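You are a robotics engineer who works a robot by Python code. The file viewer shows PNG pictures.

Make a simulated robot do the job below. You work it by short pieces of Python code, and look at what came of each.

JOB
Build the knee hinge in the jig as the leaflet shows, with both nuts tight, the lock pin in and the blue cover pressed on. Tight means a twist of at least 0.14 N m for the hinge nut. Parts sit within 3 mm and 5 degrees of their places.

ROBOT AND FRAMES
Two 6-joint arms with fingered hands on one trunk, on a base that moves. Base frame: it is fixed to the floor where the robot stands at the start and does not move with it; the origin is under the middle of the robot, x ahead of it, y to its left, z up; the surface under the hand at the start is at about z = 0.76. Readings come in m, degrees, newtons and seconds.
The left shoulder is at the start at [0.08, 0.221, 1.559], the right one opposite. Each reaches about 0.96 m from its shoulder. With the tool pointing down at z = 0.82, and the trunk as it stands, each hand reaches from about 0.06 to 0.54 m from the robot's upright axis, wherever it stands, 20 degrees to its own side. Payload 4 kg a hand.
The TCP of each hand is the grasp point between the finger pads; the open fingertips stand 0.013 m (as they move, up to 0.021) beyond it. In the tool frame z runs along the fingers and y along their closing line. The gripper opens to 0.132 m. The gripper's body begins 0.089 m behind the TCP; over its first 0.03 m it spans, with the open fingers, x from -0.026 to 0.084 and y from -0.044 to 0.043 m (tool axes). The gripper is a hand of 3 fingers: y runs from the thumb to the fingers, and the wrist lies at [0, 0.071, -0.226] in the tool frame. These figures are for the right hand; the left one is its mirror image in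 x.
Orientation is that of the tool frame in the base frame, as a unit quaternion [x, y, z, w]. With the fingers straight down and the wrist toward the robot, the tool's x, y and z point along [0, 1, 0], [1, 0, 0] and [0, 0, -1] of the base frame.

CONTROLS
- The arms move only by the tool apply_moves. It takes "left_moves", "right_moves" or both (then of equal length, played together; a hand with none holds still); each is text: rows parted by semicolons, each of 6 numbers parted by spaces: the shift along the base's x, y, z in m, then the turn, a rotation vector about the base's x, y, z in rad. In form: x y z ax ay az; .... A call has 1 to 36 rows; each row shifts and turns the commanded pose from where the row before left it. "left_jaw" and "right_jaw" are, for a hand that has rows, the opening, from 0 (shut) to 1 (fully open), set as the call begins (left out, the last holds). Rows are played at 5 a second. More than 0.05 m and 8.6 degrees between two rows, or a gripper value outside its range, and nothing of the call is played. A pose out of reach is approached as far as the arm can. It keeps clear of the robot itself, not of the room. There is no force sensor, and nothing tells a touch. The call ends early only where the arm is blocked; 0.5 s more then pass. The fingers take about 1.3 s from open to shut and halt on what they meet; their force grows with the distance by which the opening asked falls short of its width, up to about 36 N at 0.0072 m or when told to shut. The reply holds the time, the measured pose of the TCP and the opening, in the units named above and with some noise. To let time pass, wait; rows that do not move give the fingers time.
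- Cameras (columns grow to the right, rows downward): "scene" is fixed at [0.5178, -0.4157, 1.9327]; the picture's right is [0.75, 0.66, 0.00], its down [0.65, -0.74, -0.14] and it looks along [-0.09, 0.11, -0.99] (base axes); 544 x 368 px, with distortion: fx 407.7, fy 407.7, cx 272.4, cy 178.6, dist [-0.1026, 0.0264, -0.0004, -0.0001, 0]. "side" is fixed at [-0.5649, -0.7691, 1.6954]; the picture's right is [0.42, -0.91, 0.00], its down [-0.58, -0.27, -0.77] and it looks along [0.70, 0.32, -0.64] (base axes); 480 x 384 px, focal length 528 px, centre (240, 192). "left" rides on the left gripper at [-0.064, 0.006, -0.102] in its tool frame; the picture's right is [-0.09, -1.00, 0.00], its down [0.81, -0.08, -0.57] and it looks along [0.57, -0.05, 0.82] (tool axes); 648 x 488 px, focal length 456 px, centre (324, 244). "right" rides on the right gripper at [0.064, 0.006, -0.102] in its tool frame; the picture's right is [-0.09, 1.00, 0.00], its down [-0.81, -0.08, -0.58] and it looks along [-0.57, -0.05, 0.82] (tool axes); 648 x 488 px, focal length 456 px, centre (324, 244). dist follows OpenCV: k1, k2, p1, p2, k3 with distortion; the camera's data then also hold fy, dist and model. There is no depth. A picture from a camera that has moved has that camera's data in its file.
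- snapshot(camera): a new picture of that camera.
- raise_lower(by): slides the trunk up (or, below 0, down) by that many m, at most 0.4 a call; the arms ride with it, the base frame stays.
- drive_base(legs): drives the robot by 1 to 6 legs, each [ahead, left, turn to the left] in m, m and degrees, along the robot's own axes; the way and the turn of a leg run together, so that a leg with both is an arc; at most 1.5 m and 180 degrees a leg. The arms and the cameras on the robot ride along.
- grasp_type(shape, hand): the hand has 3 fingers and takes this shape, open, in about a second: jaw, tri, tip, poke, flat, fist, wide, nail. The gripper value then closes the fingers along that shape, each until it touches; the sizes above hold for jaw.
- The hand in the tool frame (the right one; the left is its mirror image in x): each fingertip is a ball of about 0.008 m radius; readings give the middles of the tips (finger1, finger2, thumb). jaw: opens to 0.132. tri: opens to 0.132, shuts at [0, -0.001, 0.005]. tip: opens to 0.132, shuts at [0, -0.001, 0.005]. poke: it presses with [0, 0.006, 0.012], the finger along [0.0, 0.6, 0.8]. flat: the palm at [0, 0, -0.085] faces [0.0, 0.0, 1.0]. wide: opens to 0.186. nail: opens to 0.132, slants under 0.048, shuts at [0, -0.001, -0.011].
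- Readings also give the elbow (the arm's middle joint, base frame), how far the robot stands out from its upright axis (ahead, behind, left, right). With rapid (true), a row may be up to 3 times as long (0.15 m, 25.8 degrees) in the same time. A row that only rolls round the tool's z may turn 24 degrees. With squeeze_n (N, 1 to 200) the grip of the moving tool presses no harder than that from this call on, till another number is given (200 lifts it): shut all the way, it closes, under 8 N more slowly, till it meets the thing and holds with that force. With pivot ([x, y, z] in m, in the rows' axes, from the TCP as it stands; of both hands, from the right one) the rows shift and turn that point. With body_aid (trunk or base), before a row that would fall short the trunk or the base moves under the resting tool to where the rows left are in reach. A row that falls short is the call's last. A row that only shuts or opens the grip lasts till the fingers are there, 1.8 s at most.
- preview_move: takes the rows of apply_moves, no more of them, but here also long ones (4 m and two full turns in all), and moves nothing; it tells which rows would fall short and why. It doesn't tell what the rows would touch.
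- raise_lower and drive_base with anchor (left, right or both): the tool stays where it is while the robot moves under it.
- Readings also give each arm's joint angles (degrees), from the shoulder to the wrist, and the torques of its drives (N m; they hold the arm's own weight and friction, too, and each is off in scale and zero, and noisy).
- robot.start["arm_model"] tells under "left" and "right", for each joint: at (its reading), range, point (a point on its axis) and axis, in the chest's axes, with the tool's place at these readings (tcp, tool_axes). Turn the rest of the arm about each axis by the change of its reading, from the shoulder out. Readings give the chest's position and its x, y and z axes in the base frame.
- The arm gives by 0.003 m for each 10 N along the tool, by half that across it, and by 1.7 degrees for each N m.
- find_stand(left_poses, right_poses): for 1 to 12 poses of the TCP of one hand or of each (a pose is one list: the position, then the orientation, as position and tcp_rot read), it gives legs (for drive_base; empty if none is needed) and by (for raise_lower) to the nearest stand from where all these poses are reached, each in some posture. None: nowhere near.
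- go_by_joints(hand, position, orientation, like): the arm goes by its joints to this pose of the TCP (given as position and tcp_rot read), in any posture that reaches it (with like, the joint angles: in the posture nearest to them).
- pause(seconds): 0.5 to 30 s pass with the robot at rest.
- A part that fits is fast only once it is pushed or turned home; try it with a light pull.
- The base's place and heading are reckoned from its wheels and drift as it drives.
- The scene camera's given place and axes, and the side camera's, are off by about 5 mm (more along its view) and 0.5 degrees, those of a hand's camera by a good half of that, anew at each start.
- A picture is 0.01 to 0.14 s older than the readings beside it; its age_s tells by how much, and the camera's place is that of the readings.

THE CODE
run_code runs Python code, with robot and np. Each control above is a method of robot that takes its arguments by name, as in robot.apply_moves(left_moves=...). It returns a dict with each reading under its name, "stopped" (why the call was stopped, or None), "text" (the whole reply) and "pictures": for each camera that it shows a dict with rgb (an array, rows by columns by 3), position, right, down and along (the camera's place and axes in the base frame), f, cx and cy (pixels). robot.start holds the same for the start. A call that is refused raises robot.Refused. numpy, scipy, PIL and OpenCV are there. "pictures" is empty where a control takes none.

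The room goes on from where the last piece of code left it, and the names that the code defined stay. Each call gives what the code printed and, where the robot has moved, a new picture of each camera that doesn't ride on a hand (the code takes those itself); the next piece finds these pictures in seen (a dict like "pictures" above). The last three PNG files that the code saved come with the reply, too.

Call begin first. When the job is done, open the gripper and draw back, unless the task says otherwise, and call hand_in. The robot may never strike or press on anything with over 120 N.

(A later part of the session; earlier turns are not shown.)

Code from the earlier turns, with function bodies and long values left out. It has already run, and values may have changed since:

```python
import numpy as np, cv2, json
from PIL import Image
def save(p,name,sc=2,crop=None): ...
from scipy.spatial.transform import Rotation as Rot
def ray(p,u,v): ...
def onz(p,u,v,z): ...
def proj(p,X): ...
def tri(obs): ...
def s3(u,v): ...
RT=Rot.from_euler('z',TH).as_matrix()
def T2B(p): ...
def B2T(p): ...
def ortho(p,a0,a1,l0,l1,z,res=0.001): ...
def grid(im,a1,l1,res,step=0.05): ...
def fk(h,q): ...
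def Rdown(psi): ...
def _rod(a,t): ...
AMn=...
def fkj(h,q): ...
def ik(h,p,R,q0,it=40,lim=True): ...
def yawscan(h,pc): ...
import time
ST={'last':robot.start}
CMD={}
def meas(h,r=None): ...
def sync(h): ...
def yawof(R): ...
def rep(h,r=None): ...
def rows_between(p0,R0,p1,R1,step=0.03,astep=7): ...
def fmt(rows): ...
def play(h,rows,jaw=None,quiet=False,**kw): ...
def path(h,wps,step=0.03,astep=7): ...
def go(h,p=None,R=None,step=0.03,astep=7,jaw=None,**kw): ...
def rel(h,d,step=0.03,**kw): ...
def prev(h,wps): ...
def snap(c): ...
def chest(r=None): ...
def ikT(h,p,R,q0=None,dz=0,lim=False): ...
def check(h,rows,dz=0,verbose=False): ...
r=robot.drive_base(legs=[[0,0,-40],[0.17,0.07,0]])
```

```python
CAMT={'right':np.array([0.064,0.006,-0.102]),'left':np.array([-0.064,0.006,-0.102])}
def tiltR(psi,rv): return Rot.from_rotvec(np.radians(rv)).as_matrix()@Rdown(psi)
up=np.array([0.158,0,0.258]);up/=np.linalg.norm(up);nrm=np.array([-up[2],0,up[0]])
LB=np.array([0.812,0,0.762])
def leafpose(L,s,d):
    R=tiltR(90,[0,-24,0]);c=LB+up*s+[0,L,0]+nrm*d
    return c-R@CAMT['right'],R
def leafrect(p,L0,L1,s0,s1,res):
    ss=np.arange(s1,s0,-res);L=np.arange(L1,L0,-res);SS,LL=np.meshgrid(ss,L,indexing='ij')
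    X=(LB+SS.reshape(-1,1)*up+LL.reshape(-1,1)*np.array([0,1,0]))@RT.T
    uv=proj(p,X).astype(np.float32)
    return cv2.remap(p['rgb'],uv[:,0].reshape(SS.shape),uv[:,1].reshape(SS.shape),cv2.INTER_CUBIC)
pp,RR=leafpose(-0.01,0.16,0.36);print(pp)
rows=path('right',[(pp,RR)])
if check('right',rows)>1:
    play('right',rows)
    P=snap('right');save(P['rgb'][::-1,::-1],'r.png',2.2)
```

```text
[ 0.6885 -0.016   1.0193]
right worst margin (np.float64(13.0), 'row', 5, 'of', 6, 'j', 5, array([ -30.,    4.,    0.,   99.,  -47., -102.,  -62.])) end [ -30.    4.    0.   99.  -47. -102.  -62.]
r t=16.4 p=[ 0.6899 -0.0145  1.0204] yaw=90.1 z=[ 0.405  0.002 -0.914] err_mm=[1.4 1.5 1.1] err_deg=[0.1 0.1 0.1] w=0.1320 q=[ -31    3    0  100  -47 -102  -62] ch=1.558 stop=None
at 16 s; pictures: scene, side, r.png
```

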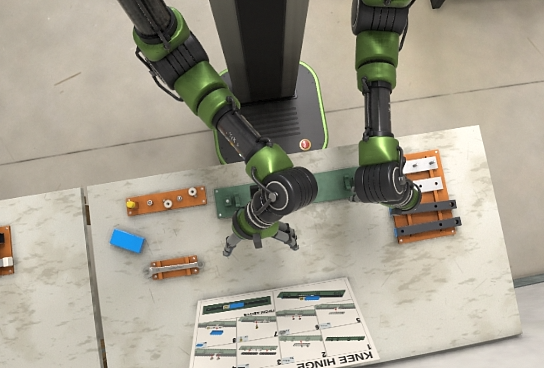

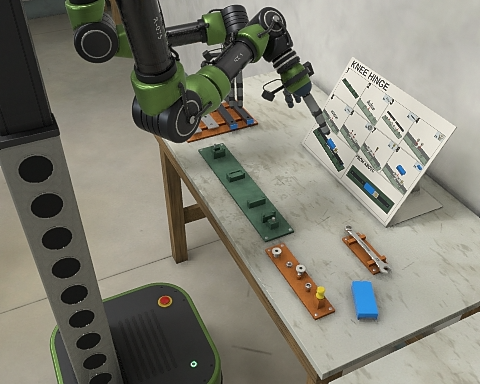

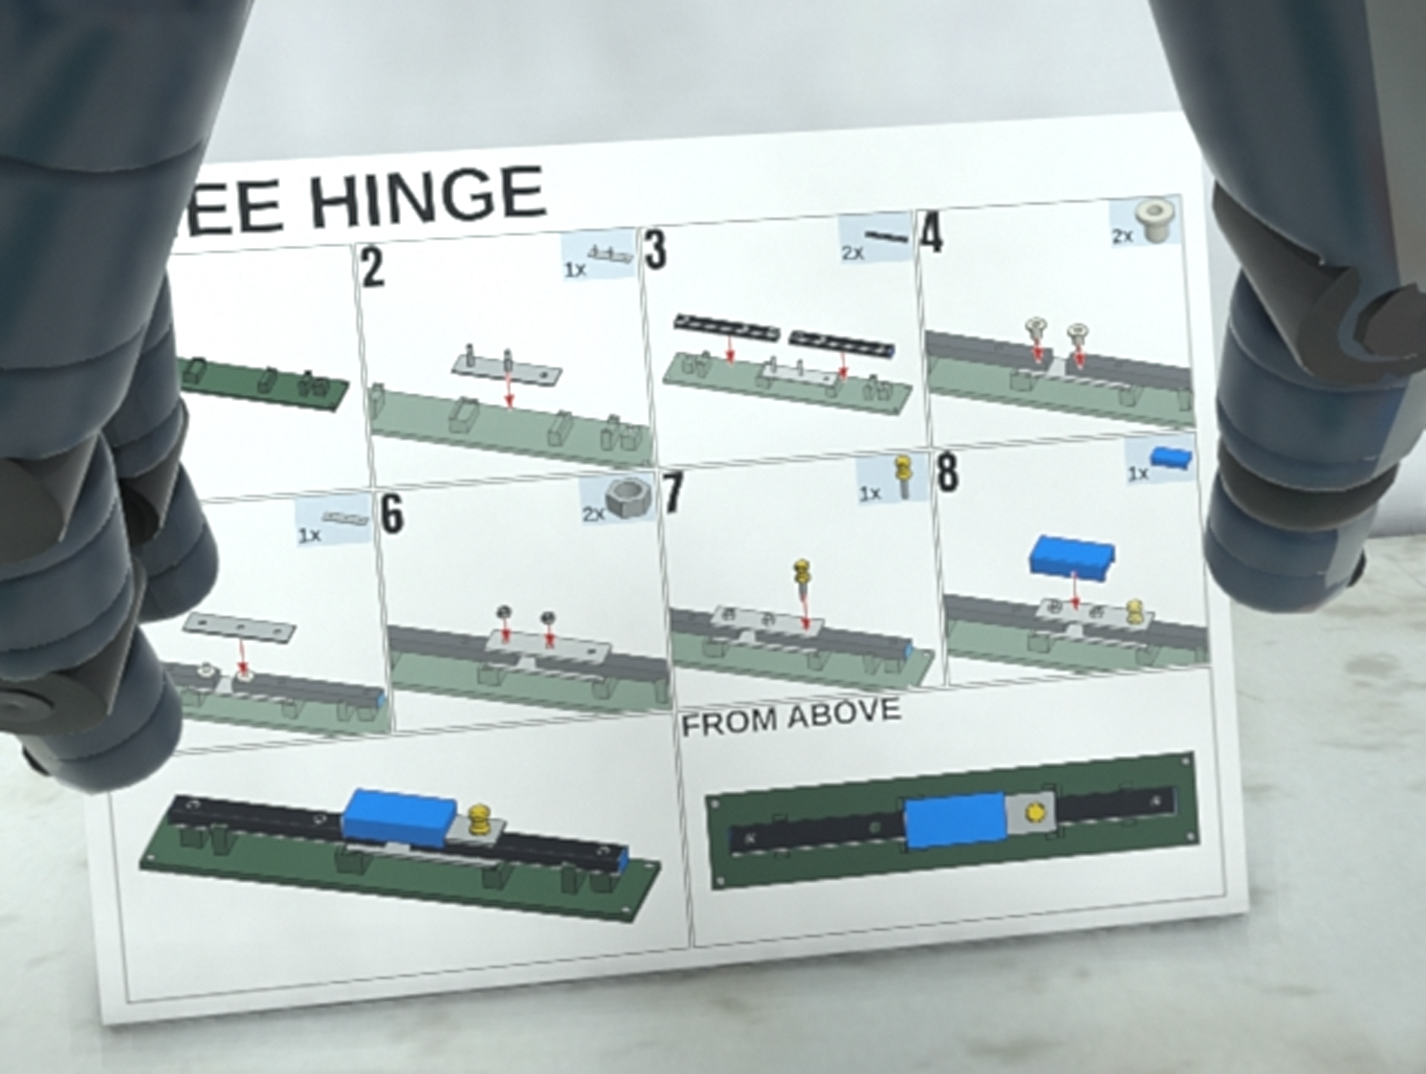

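```python
def snapavg(c,n=3):
    ps=[snap(c) for i in range(n)];p=dict(ps[-1])
    p['rgb']=np.clip(np.mean([x['rgb'].astype(float) for x in ps],0)+.5,0,255).astype(np.uint8)
    for k in ('position','right','down','along'): p[k]=np.mean([x[k] for x in ps],0)
    p['sd']=np.std([x['position'] for x in ps],0)
    return p
LP=[]
for i,(L,s) in enumerate([(0.04,0.19),(-0.10,0.19),(-0.10,0.085),(0.08,0.085)]):
    pp,RR=leafpose(L,s,0.21)
    rows=path('right',[(pp,RR)])
    if check('right',rows)>1:
        play('right',rows);P=snapavg('right');LP.append((L,s,P));print(P['sd'])
for i,(L,s,P) in enumerate(LP):
    Image.fromarray(leafrect(P,L-0.13,L+0.13,s-0.095,s+0.095,0.0002)).save(f'l{i}.png')
```

```text
right worst margin (np.float64(15.0), 'row', 0, 'of', 6, 'j', 5, array([ -30.,    7.,    0.,   93.,  -46., -100.,  -60.])) end [-27.  30.   0.  53. -46. -86. -49.]
r t=18.1 p=[0.833  0.0347 0.968 ] yaw=90.1 z=[ 0.404  0.001 -0.915] err_mm=[0.9 0.7 1.4] err_deg=[0.  0.2 0.1] w=0.1320 q=[-28  29   0  55 -46 -87 -50] ch=1.558 stop=None
[0. 0. 0.]
right worst margin (np.float64(29.5), 'row', 0, 'of', 5, 'j', 5, array([-25.,  27.,   0.,  58., -46., -85., -52.])) end [-13.  20.   0.  68. -45. -80. -63.]
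r t=19.7 p=[ 0.8328 -0.1035  0.9675] yaw=90.3 z=[ 0.404  0.006 -0.915] err_mm=[0.7 2.5 0.9] err_deg=[0.3 0.2 0.3] w=0.1320 q=[-13  20   0  70 -45 -80 -64] ch=1.559 stop=None
[0. 0. 0.]
right worst margin (np.float64(37.1), 'row', 0, 'of', 4, 'j', 5, array([-13.,  18.,   0.,  67., -45., -78., -61.])) end [-15.  15.   0.  61. -47. -72. -52.]
r t=21.8 p=[ 0.777  -0.1032  0.8775] yaw=90.2 z=[ 0.406  0.005 -0.914] err_mm=[-0.2  2.8  0.5] err_deg=[0.2 0.  0.2] w=0.1320 q=[-15  14   0  62 -47 -73 -53] ch=1.559 stop=None
[0. 0. 0.]
right worst margin (np.float64(12.7), 'row', 5, 'of', 6, 'j', 3, array([-34.,  33.,   0.,  32., -46., -78., -31.])) end [-34.  33.   0.  32. -46. -78. -31.]
r t=23.7 p=[0.7786 0.0769 0.8785] yaw=90.1 z=[ 0.406  0.    -0.914] err_mm=[1.4 2.9 1.5] err_deg=[-0.   0.1  0.1] w=0.1320 q=[-34  31   0  35 -46 -79 -33] ch=1.559 stop=None
[0. 0. 0.]
at 24 s; pictures: scene, side, l1.png, l2.png, l3.png
```

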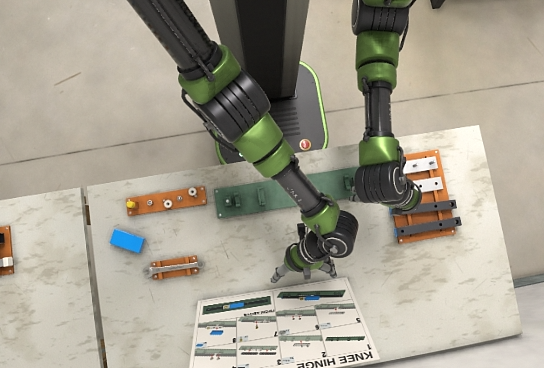

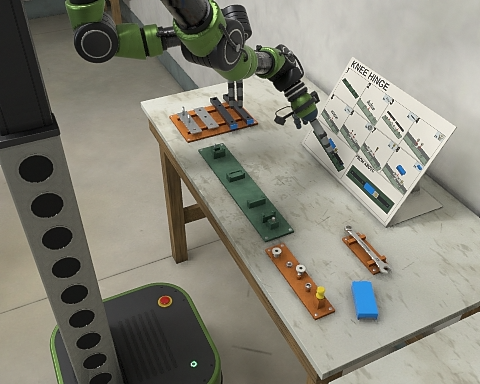

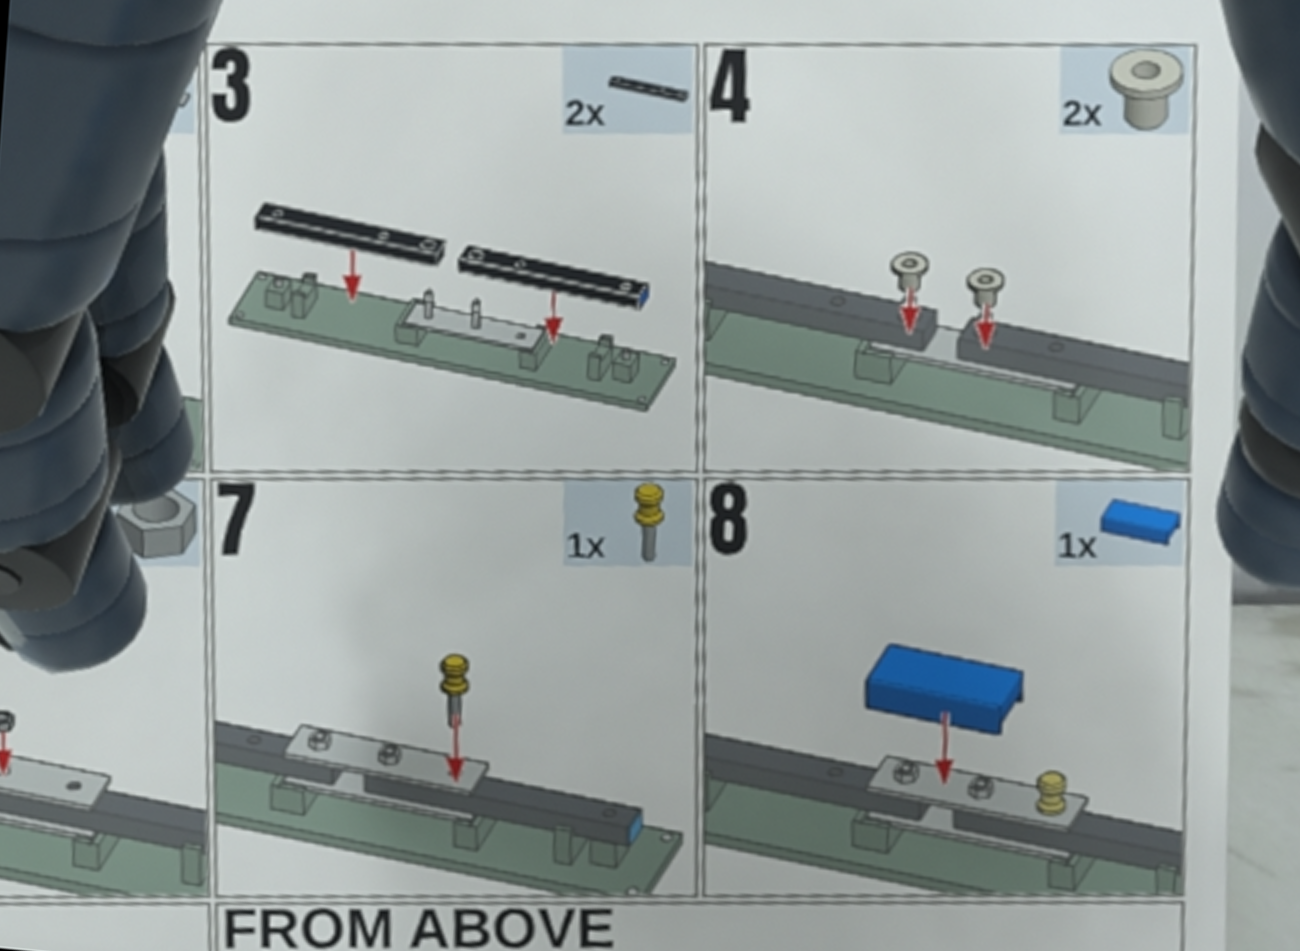

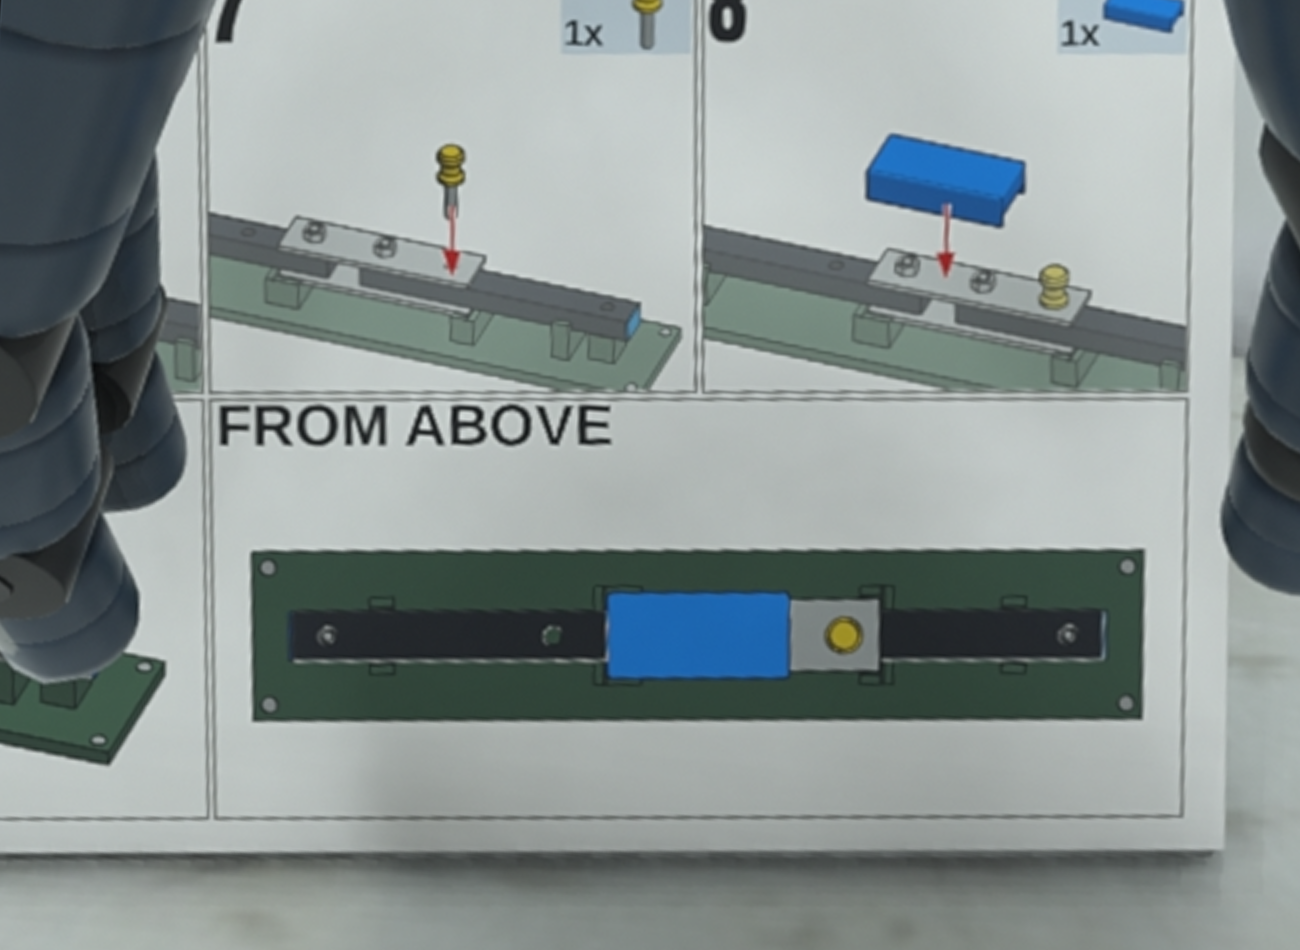

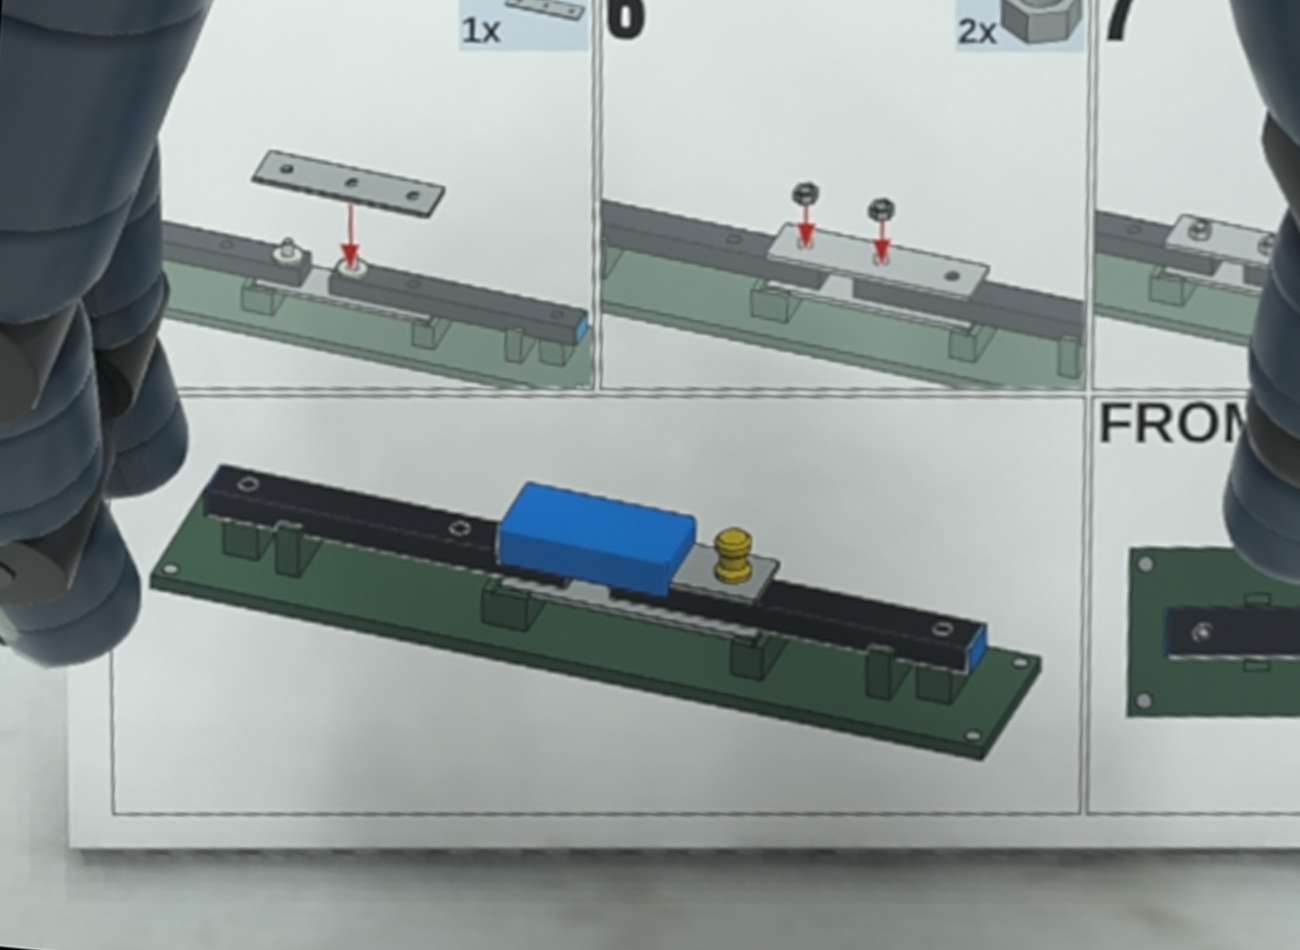

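View /workdir/runs/start0/l0.png

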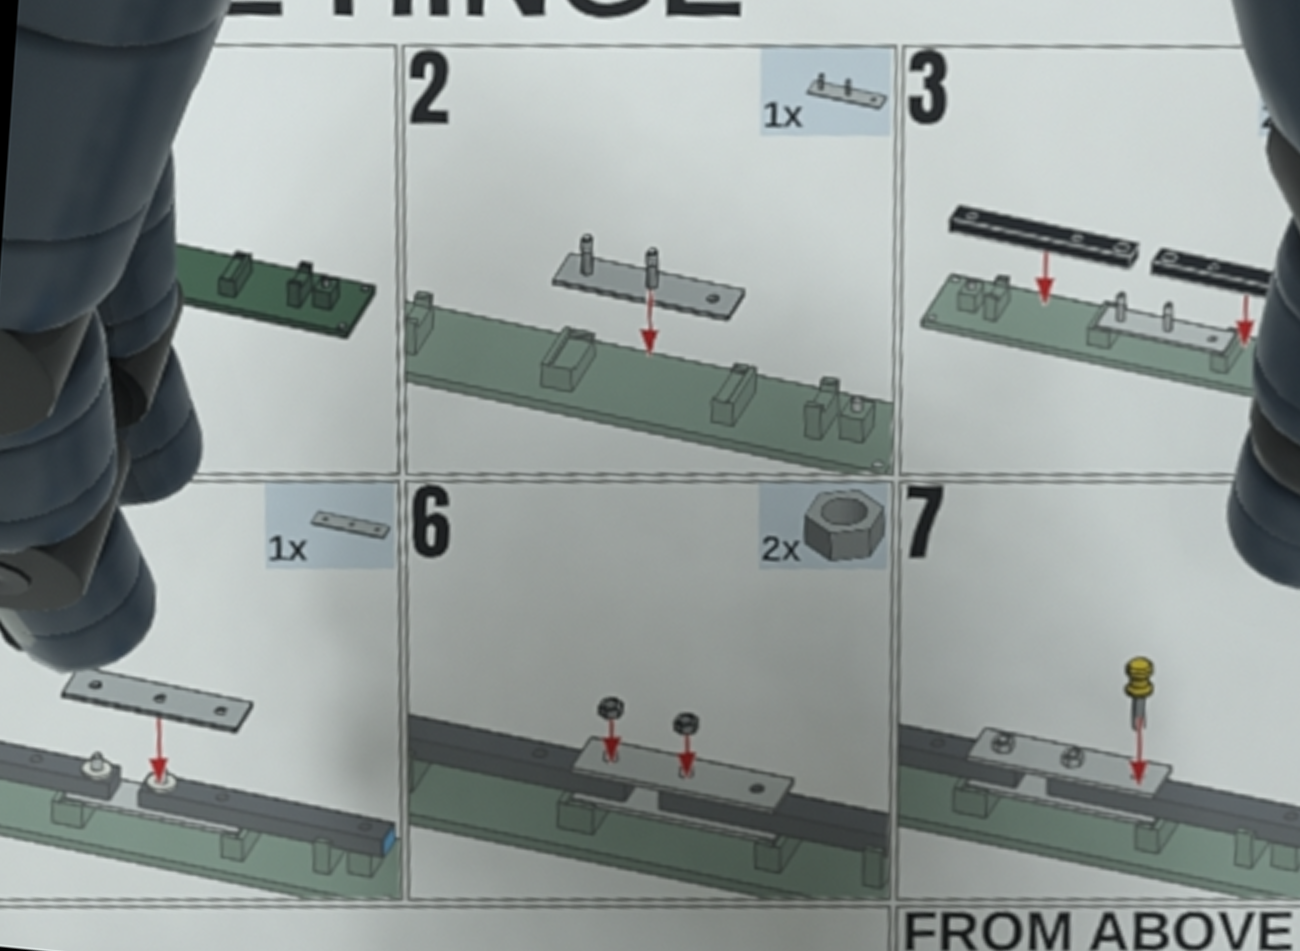

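```python
rows=path('right',[((0.68,0.0,0.93),tiltR(90,[0,0,0]))])
if check('right',rows)>1: play('right',rows)
t0=time.time()
rs=[robot.pause(seconds=0.5) for i in range(12)]
print(time.time()-t0)
for h in ('right','left'):
    ps=np.array([meas(h,r)[0] for r in rs]);es=np.array([np.degrees(Rot.from_matrix(meas(h,r)[1]@CMD[h][1].T).as_rotvec()) for r in rs])
    print(h,(ps.mean(0)-CMD[h][0])*1000,ps.std(0)*1000,es.mean(0),es.std(0))
    print(np.array([r[h+'_joint angles'] for r in rs]).std(0),np.array([r[h+'_joint torques'] for r in rs]).std(0),np.array([r[h+'_width'] for r in rs]).std())
print(rs[-1]['right_position'],rs[-1]['right_tcp_rot'],rs[-1]['right_joint angles'],rs[-1]['right_fingertips'])
ST['last']=rs[-1]
a=snap('right');b=snap('right');print(a['position'],b['position'],np.abs(a['rgb'].astype(int)-b['rgb']).mean())
p,R=meas('right');print(R.T@(B2T(a['position'])-p))
print(robot.pause(seconds=0.5)['time'])
save(a['rgb'],'r.png',2)
```

```text
right worst margin (np.float64(10.3), 'row', 4, 'of', 5, 'j', 5, array([ -27.,   17.,    0.,   70.,  -36., -105.,  -67.])) end [ -27.   17.    0.   70.  -36. -105.  -67.]
r t=25.3 p=[0.6814 0.0021 0.9325] yaw=90.1 z=[ 0.003 -0.001 -1.   ] err_mm=[1.4 2.1 2.5] err_deg=[-0.1 -0.1  0.1] w=0.1320 q=[ -28   16    0   72  -36 -105  -67] ch=1.559 stop=None
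3.1602556705474854
right [1.0767 1.942  2.5917] [0.0423 0.0355 0.0276] [0.1077 0.0392 0.2297] [0. 0. 0.]
[0. 0. 0. 0. 0. 0. 0.] [0.1253 0.1701 0.1719 0.1763 0.0176 0.0167 0.0184] 2.7755575615628914e-17
left [0.9718 0.6958 0.8083] [0.0264 0.0288 0.0276] [-0.1129 -0.0199  0.    ] [0. 0. 0.]
[0. 0. 0. 0. 0. 0. 0.] [0.2833 0.3331 0.3445 0.3574 0.0571 0.0346 0.0446] 2.7755575615628914e-17
[0.523, -0.4363, 0.9326] [0.34, 0.94, 0.001, 0.0] [-27.4, 16.3, 0.0, 71.6, -36.3, -105.2, -67.1] [[0.0123, 0.0735, 0.0049], [-0.0116, 0.0747, 0.0052], [-0.0004, -0.075, 0.0033]]
[ 0.4784 -0.3925  1.0341] [ 0.4784 -0.3925  1.0341] 2.6511744839101397
[ 0.0624  0.0053 -0.1014]
31.9
at 32 s; pictures: scene, side, r.png
```

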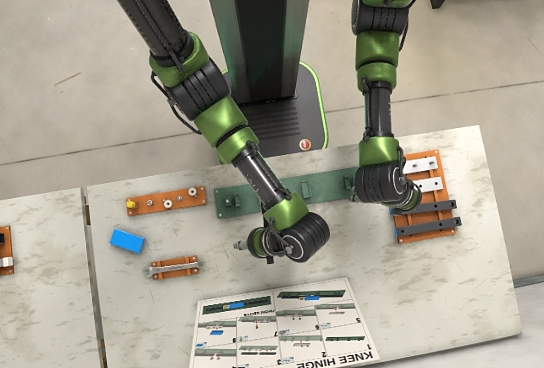

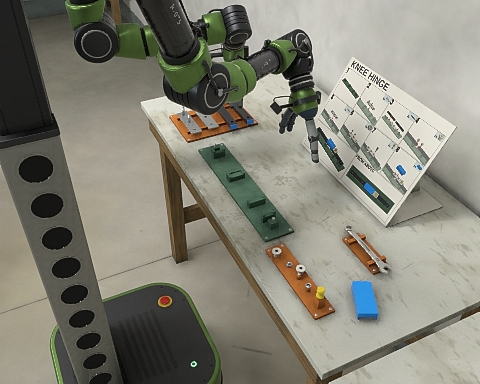

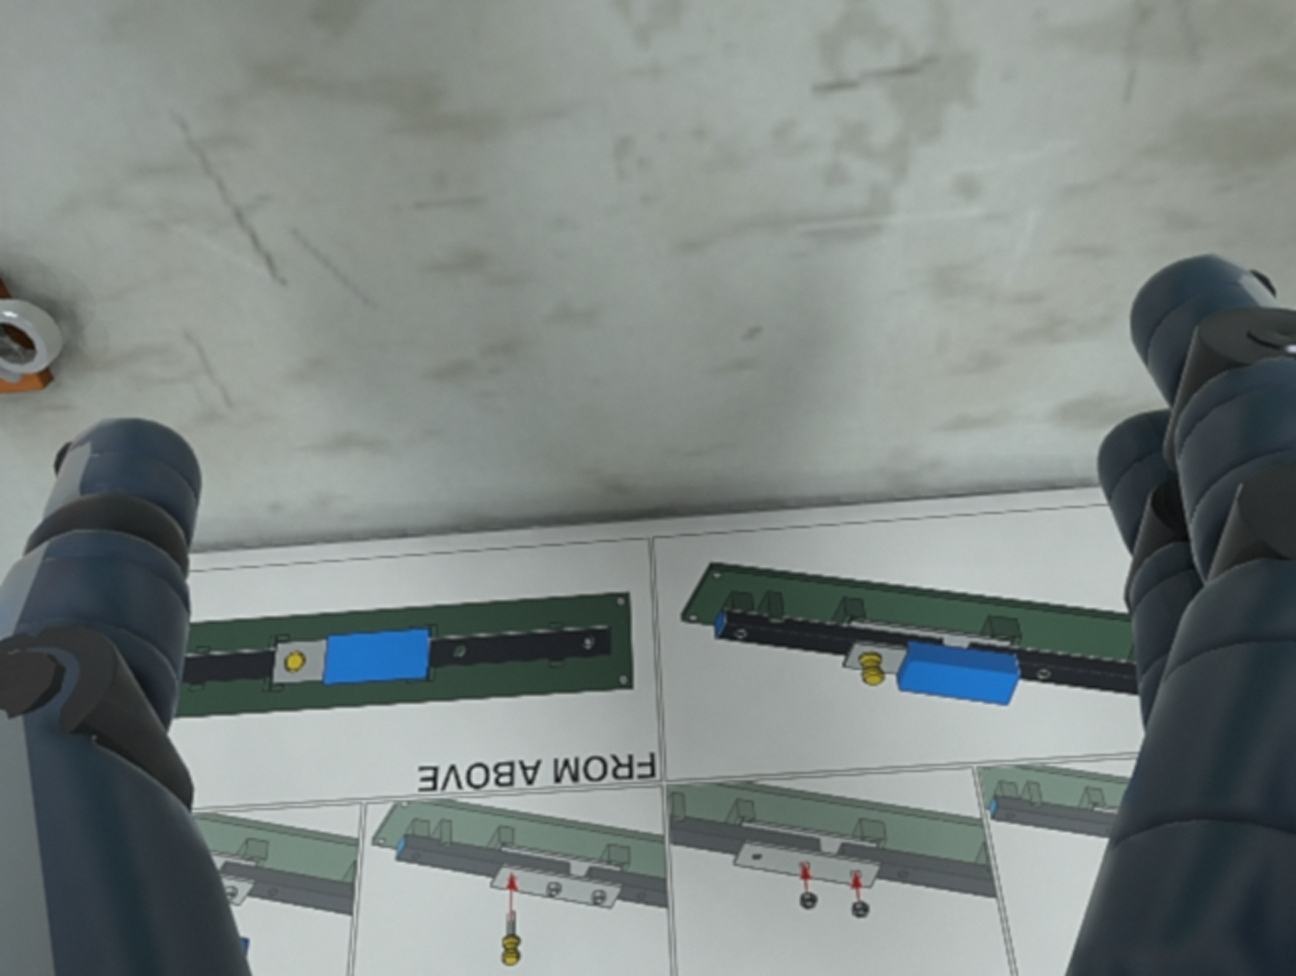

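```python
import pickle
V=[]
def view(h,tag='',n=3,show=None,sc=2):
    P=snapavg(h,n);r=ST['last']
    P.update(h=h,tag=tag,cmd=(CMD[h][0].copy(),CMD[h][1].copy()),me=meas(h),q=np.array(r[h+'_joint angles']),chest=chest(),tips=np.array(r[h+'_fingertips']),w=r[h+'_width'],id=len(V))
    V.append(P)
    if show: save(P['rgb'],show,sc)
    return P
def sgo(h,wps,step=0.03,astep=7,mm=1.0,**kw):
    rows=path(h,wps,step,astep)
    import io,contextlib
    f=io.StringIO()
    with contextlib.redirect_stdout(f): m=check(h,rows)
    if m<mm:
        print('NOT PLAYED',f.getvalue());raise RuntimeError('limit')
    return play(h,rows,**kw)
sgo('right',[((0.50,0.07,0.875),90)]);view('right','jig',show='a.png')
sgo('right',[((0.50,-0.07,0.875),90)]);view('right','jig',show='b.png')
sgo('right',[((0.48,-0.27,0.875),90)]);view('right','small',show='c.png')
```

```text
r t=33.9 p=[0.502  0.0722 0.8757] yaw=90.2 z=[ 0.004 -0.001 -1.   ] err_mm=[2.  2.2 0.7] err_deg=[-0.  -0.3  0.2] w=0.1320 q=[ -50    2    0   81  -27 -112  -44] ch=1.558 stop=None
r t=35.5 p=[ 0.5013 -0.0681  0.8764] yaw=90.1 z=[ 0.001  0.003 -1.   ] err_mm=[1.3 1.9 1.4] err_deg=[ 0.1 -0.1  0.1] w=0.1320 q=[ -31  -12    0   95  -34 -103  -61] ch=1.558 stop=None
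r t=37.5 p=[ 0.4811 -0.2674  0.8769] yaw=90.1 z=[ 0.003  0.003 -1.   ] err_mm=[1.1 2.6 1.9] err_deg=[ 0.2 -0.2  0.1] w=0.1320 q=[ 12 -21   0 102 -40 -75 -94] ch=1.558 stop=None
at 38 s; pictures: scene, side, a.png, b.png, c.png
```

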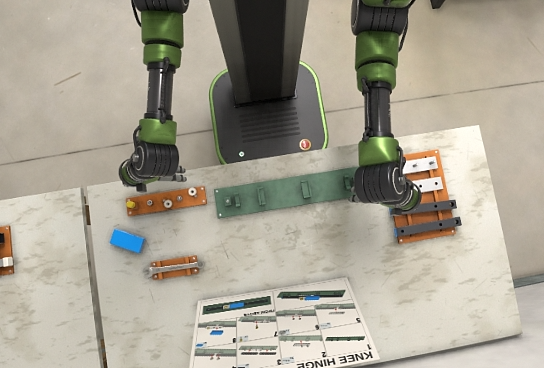

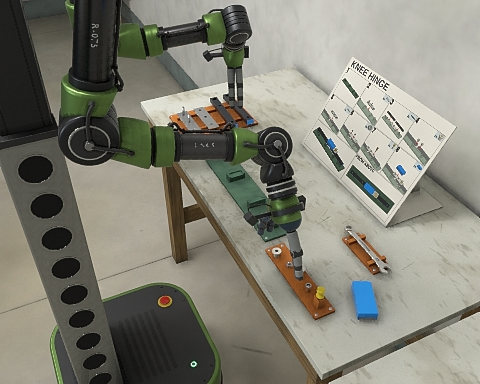

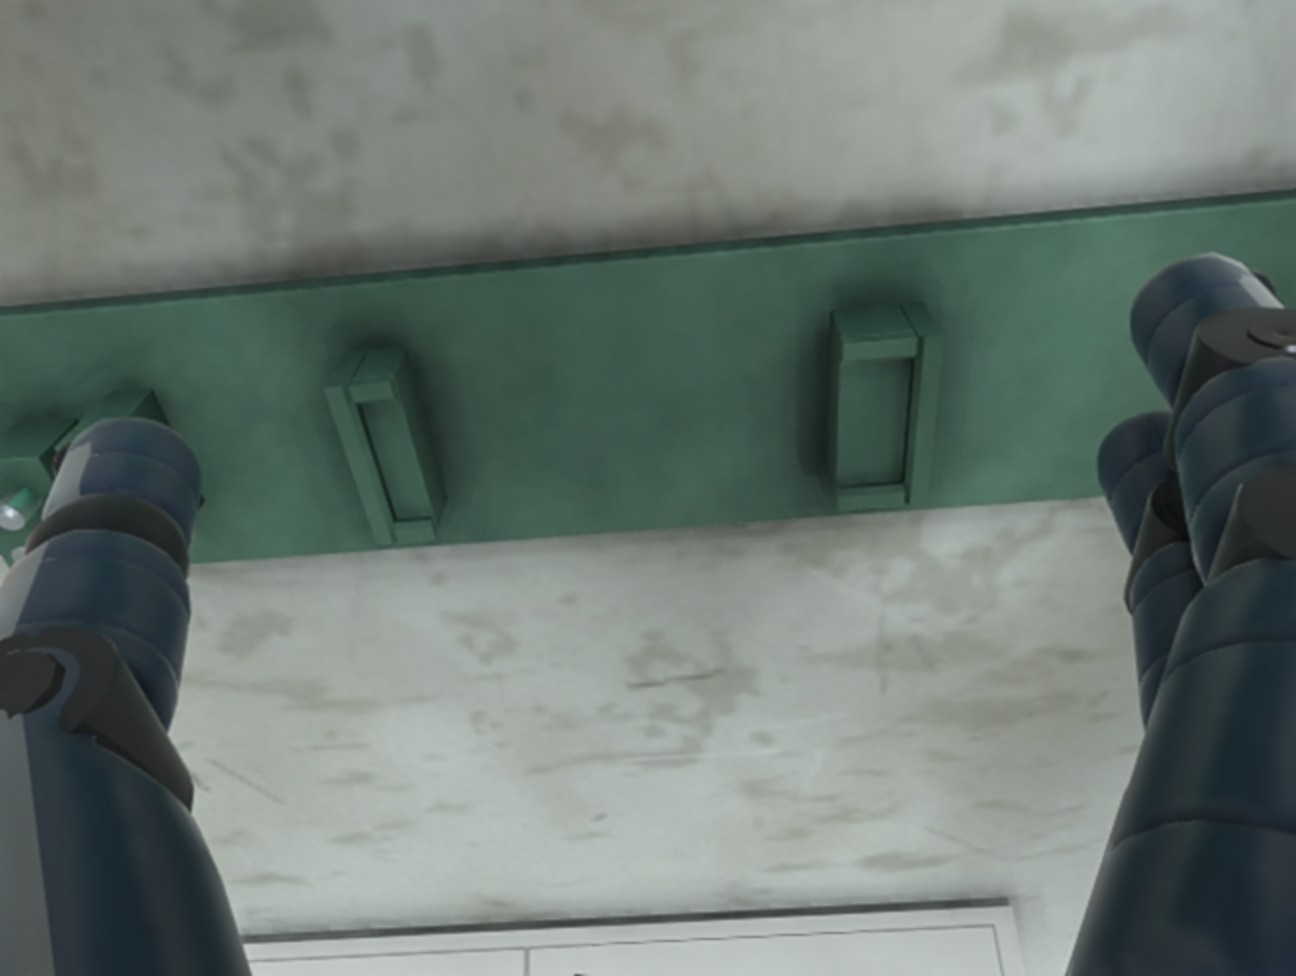

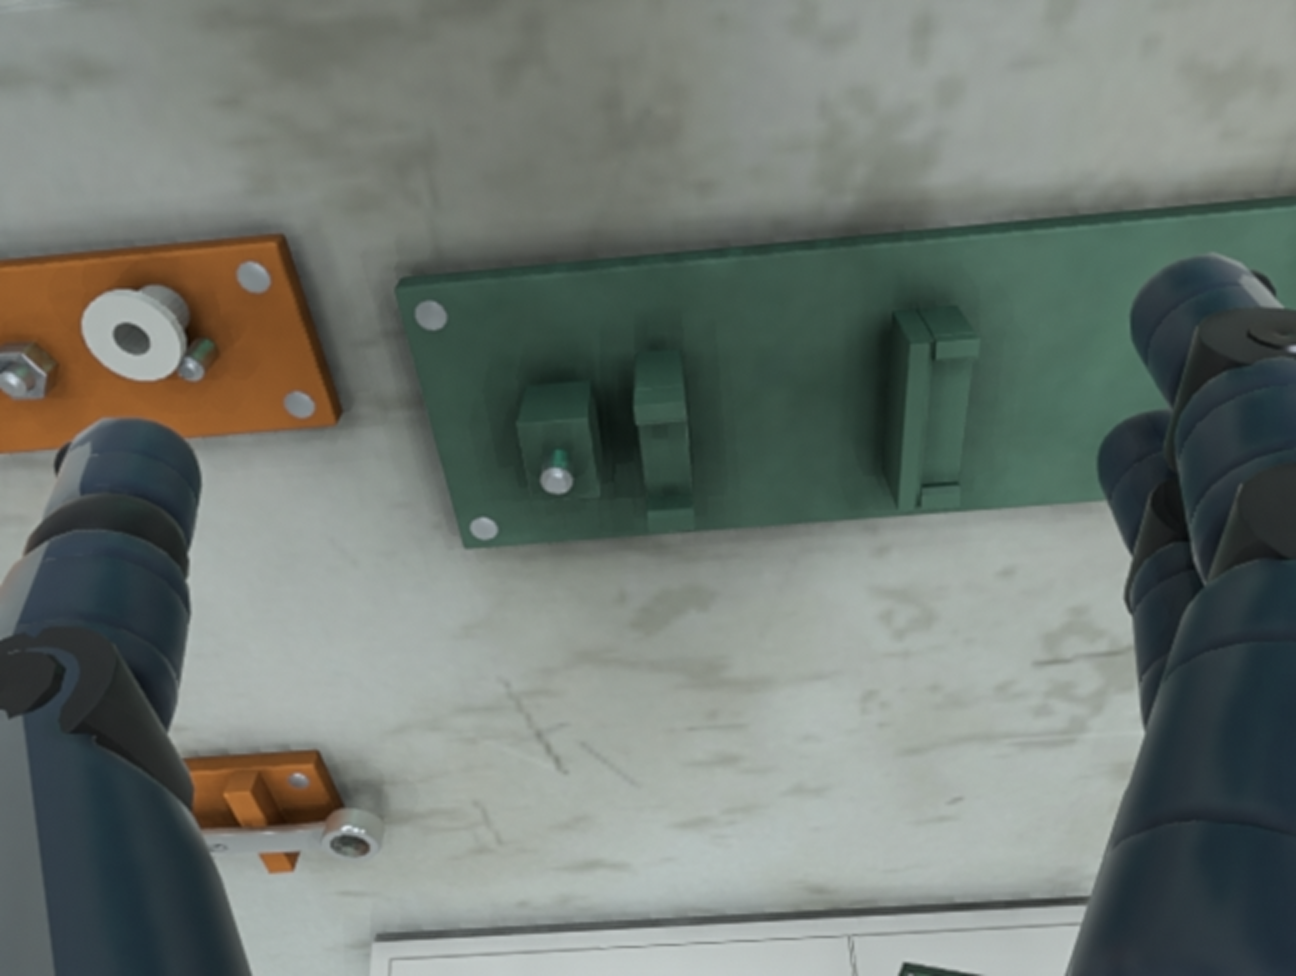

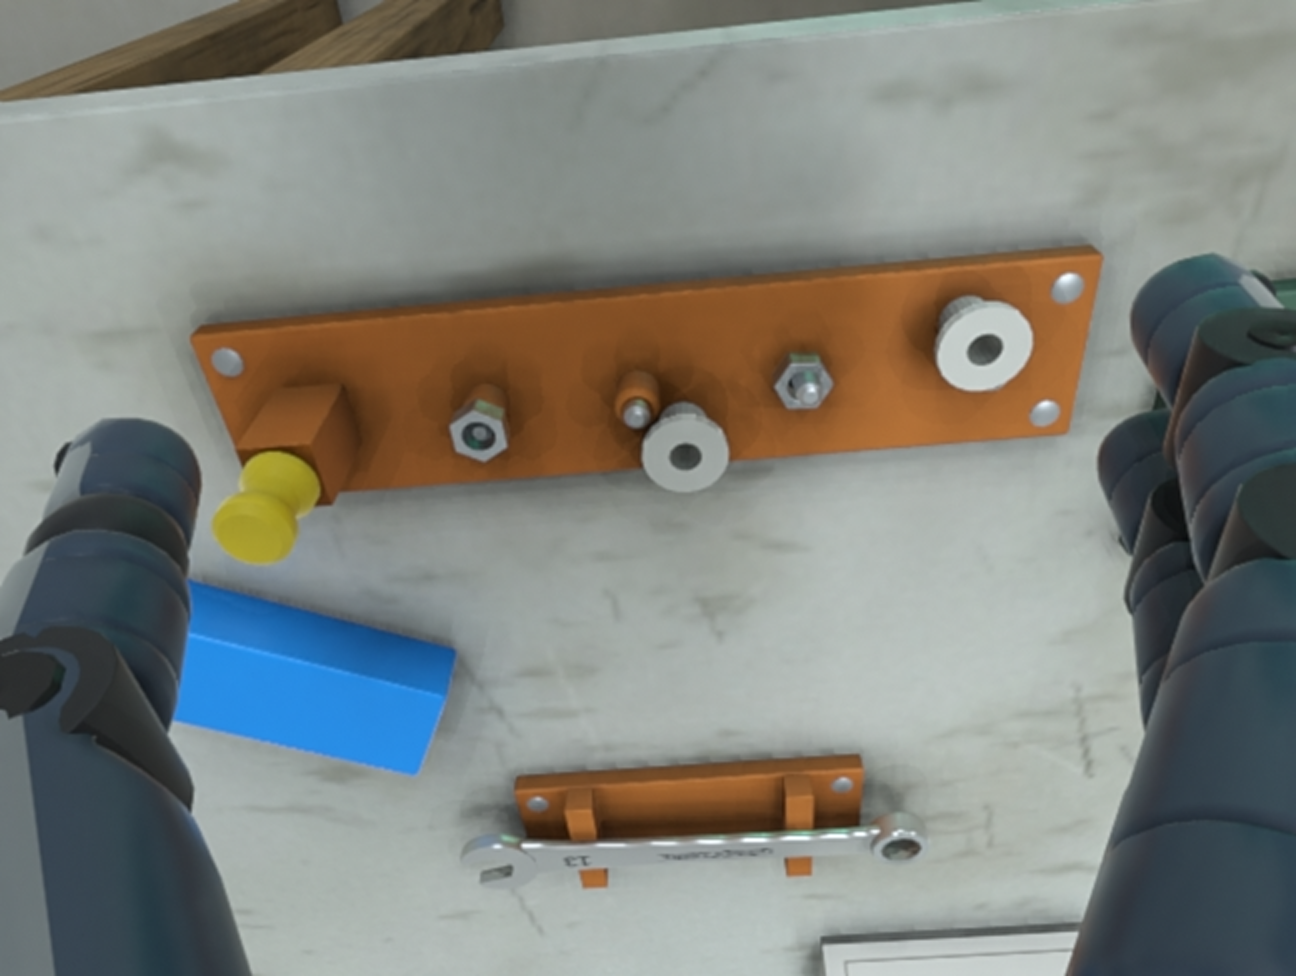

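```python
def lookat(h,X,R,d):
    # TCP pose such that the camera's axis meets X at distance d
    al=np.array([-0.57,-0.05,0.82]) if h=='right' else np.array([0.57,-0.05,0.82])
    al=al/np.linalg.norm(al)
    return np.array(X)-R@al*d-R@CAMT[h],R
def tryview(h,p,R,tag,**kw):
    try:
        sgo(h,[(p,R)],quiet=True);return view(h,tag,**kw)
    except RuntimeError: return None
X0=np.array([0.54,-0.15,0.77])
for psi,tl,d in [(90,[0,0,0],0.25),(50,[0,0,0],0.24),(10,[0,0,0],0.235),(-30,[0,0,0],0.235),(-70,[0,0,0],0.235),(-20,[0,-8,0],0.235),(40,[0,-10,0],0.26),(90,[0,20,0],0.22),(130,[0,0,0],0.24),(175,[0,0,0],0.24),(180,[-25,0,0],0.22),(180,[0,0,0],0.28)]:
    p,R=lookat('right',X0,tiltR(psi,tl),d)
    if p[2]<0.86: p[2]=0.86
    P=tryview('right',p,R,'cal');print(psi,tl,p,P is not None)
def sheet(ids,name,cols=4,sc=0.6):
    ims=[cv2.putText(cv2.resize(V[i]['rgb'],None,fx=sc,fy=sc,interpolation=cv2.INTER_AREA),str(V[i]['id']),(5,20),0,0.7,(255,0,0),2) for i in ids]
    while len(ims)%cols: ims.append(ims[0]*0)
    Image.fromarray(np.vstack([np.hstack(ims[i:i+cols]) for i in range(0,len(ims),cols)])).save(name)
sheet(range(3,len(V)),'a.png')
```

```text
90 [0, 0, 0] [ 0.4615 -0.1435  0.873 ] True
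NOT PLAYED right worst margin (np.float64(-0.3), 'row', 5, 'of', 6, 'j', 5, array([ -20.,  -10.,    0.,   90.,  -21., -115.,  -33.])) end [ -20.  -10.    0.   90.  -21. -115.  -33.]

50 [0, 0, 0] [ 0.4881 -0.0986  0.8648] False
NOT PLAYED right worst margin (np.float64(-5.1), 'row', 10, 'of', 12, 'j', 5, array([ -14.,   -2.,    0.,   82.,   -2., -120.,   -3.])) end [ -13.   -0.    0.   80.    2. -120.    3.]

10 [0, 0, 0] [ 0.5335 -0.0801  0.8607] False
NOT PLAYED right worst margin (np.float64(-5.6), 'row', 11, 'of', 18, 'j', 5, array([  -8.,   -0.,    0.,   81.,   -1., -121.,   -2.])) end [  -3.    4.    0.   75.   22. -113.   36.]

-30 [0, 0, 0] [ 0.58   -0.0923  0.8607] False
NOT PLAYED right worst margin (np.float64(-6.0), 'row', 11, 'of', 23, 'j', 5, array([  -3.,   -1.,    0.,   82.,   -2., -121.,   -4.])) end [  7.   3.   0.  76.  35. -98.  62.]

-70 [0, 0, 0] [ 0.6077 -0.1315  0.8607] False
NOT PLAYED right worst margin (np.float64(-1.2), 'row', 10, 'of', 16, 'j', 5, array([ -10.,   -6.,    0.,   89.,   -3., -116.,   -5.])) end [  -7.   -4.    0.   86.   17. -110.   27.]

-20 [0, -8, 0] [ 0.5564 -0.0862  0.8639] False
40 [0, -10, 0] [ 0.4727 -0.081   0.8711] True
90 [0, 20, 0] [ 0.5091 -0.145   0.8647] True
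130 [0, 0, 0] [ 0.4804 -0.1922  0.8648] True
NOT PLAYED right worst margin (np.float64(-27.4), 'row', 6, 'of', 7, 'j', 6, array([  17.,  -22.,    0.,  100.,   13.,  -39., -199.])) end [  17.  -22.    0.  100.   13.  -39. -199.]

175 [0, 0, 0] [ 0.5277 -0.222   0.8648] False
180 [-25, 0, 0] [ 0.535  -0.1725  0.867 ] True
NOT PLAYED right worst margin (np.float64(-41.2), 'row', 3, 'of', 4, 'j', 6, array([  24.,  -21.,    0.,  105.,   21.,  -49., -213.])) end [  24.  -21.    0.  105.   21.  -49. -213.]

180 [0, 0, 0] [ 0.532  -0.2456  0.8976] False
at 48 s; pictures: scene, side, a.png
```

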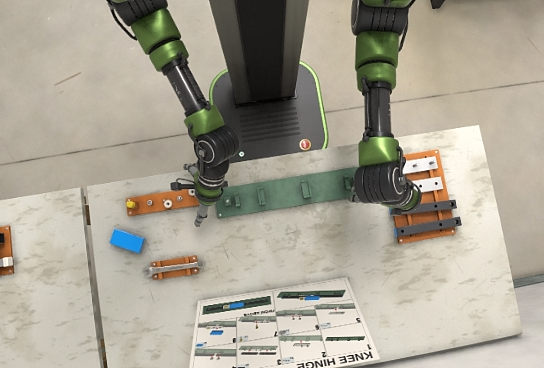

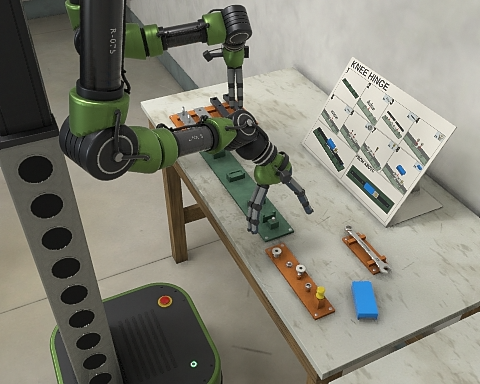

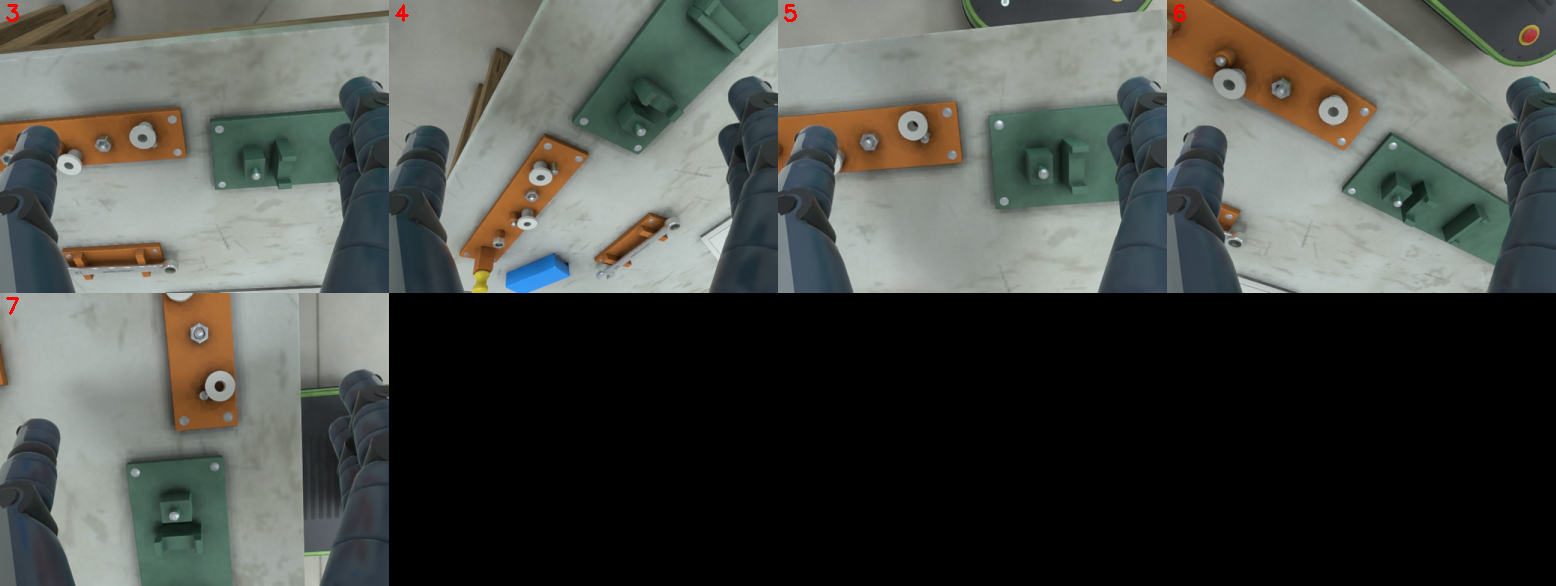

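```python
X0=np.array([0.56,-0.15,0.77])
for psi,tl,d in [(140,[-10,0,0],0.26),(90,[0,-10,0],0.27),(45,[0,-12,0],0.25),(0,[0,-12,0],0.24),(0,[25,-12,0],0.22),(-45,[0,-8,0],0.235),(-90,[0,0,0],0.235),(-120,[0,0,0],0.25),(-90,[0,-25,0],0.22),(-45,[0,-10,0],0.27),(0,[0,-15,0],0.27)]:
    p,R=lookat('right',X0,tiltR(psi,tl),d)
    if p[2]<0.86: p[2]=0.86
    P=tryview('right',p,R,'cal');print(psi,tl,p,P is not None)
sheet(range(8,len(V)),'a.png')
```

```text
140 [-10, 0, 0] [ 0.5005 -0.1898  0.89  ] True
90 [0, -10, 0] [ 0.4507 -0.1425  0.872 ] True
45 [0, -12, 0] [ 0.4888 -0.0899  0.8602] True
0 [0, -12, 0] [ 0.5462 -0.0772  0.864 ] True
0 [25, -12, 0] [ 0.5464 -0.1274  0.8662] True
-45 [0, -8, 0] [ 0.6004 -0.1046  0.8673] True
-90 [0, 0, 0] [ 0.63   -0.1558  0.8607] True
-120 [0, 0, 0] [ 0.6247 -0.1949  0.873 ] True
-90 [0, -25, 0] [ 0.5825 -0.155   0.867 ] True
-45 [0, -10, 0] [ 0.6071 -0.0917  0.8996] True
0 [0, -15, 0] [ 0.5363 -0.0601  0.8873] True
at 69 s; pictures: scene, side, a.png
```

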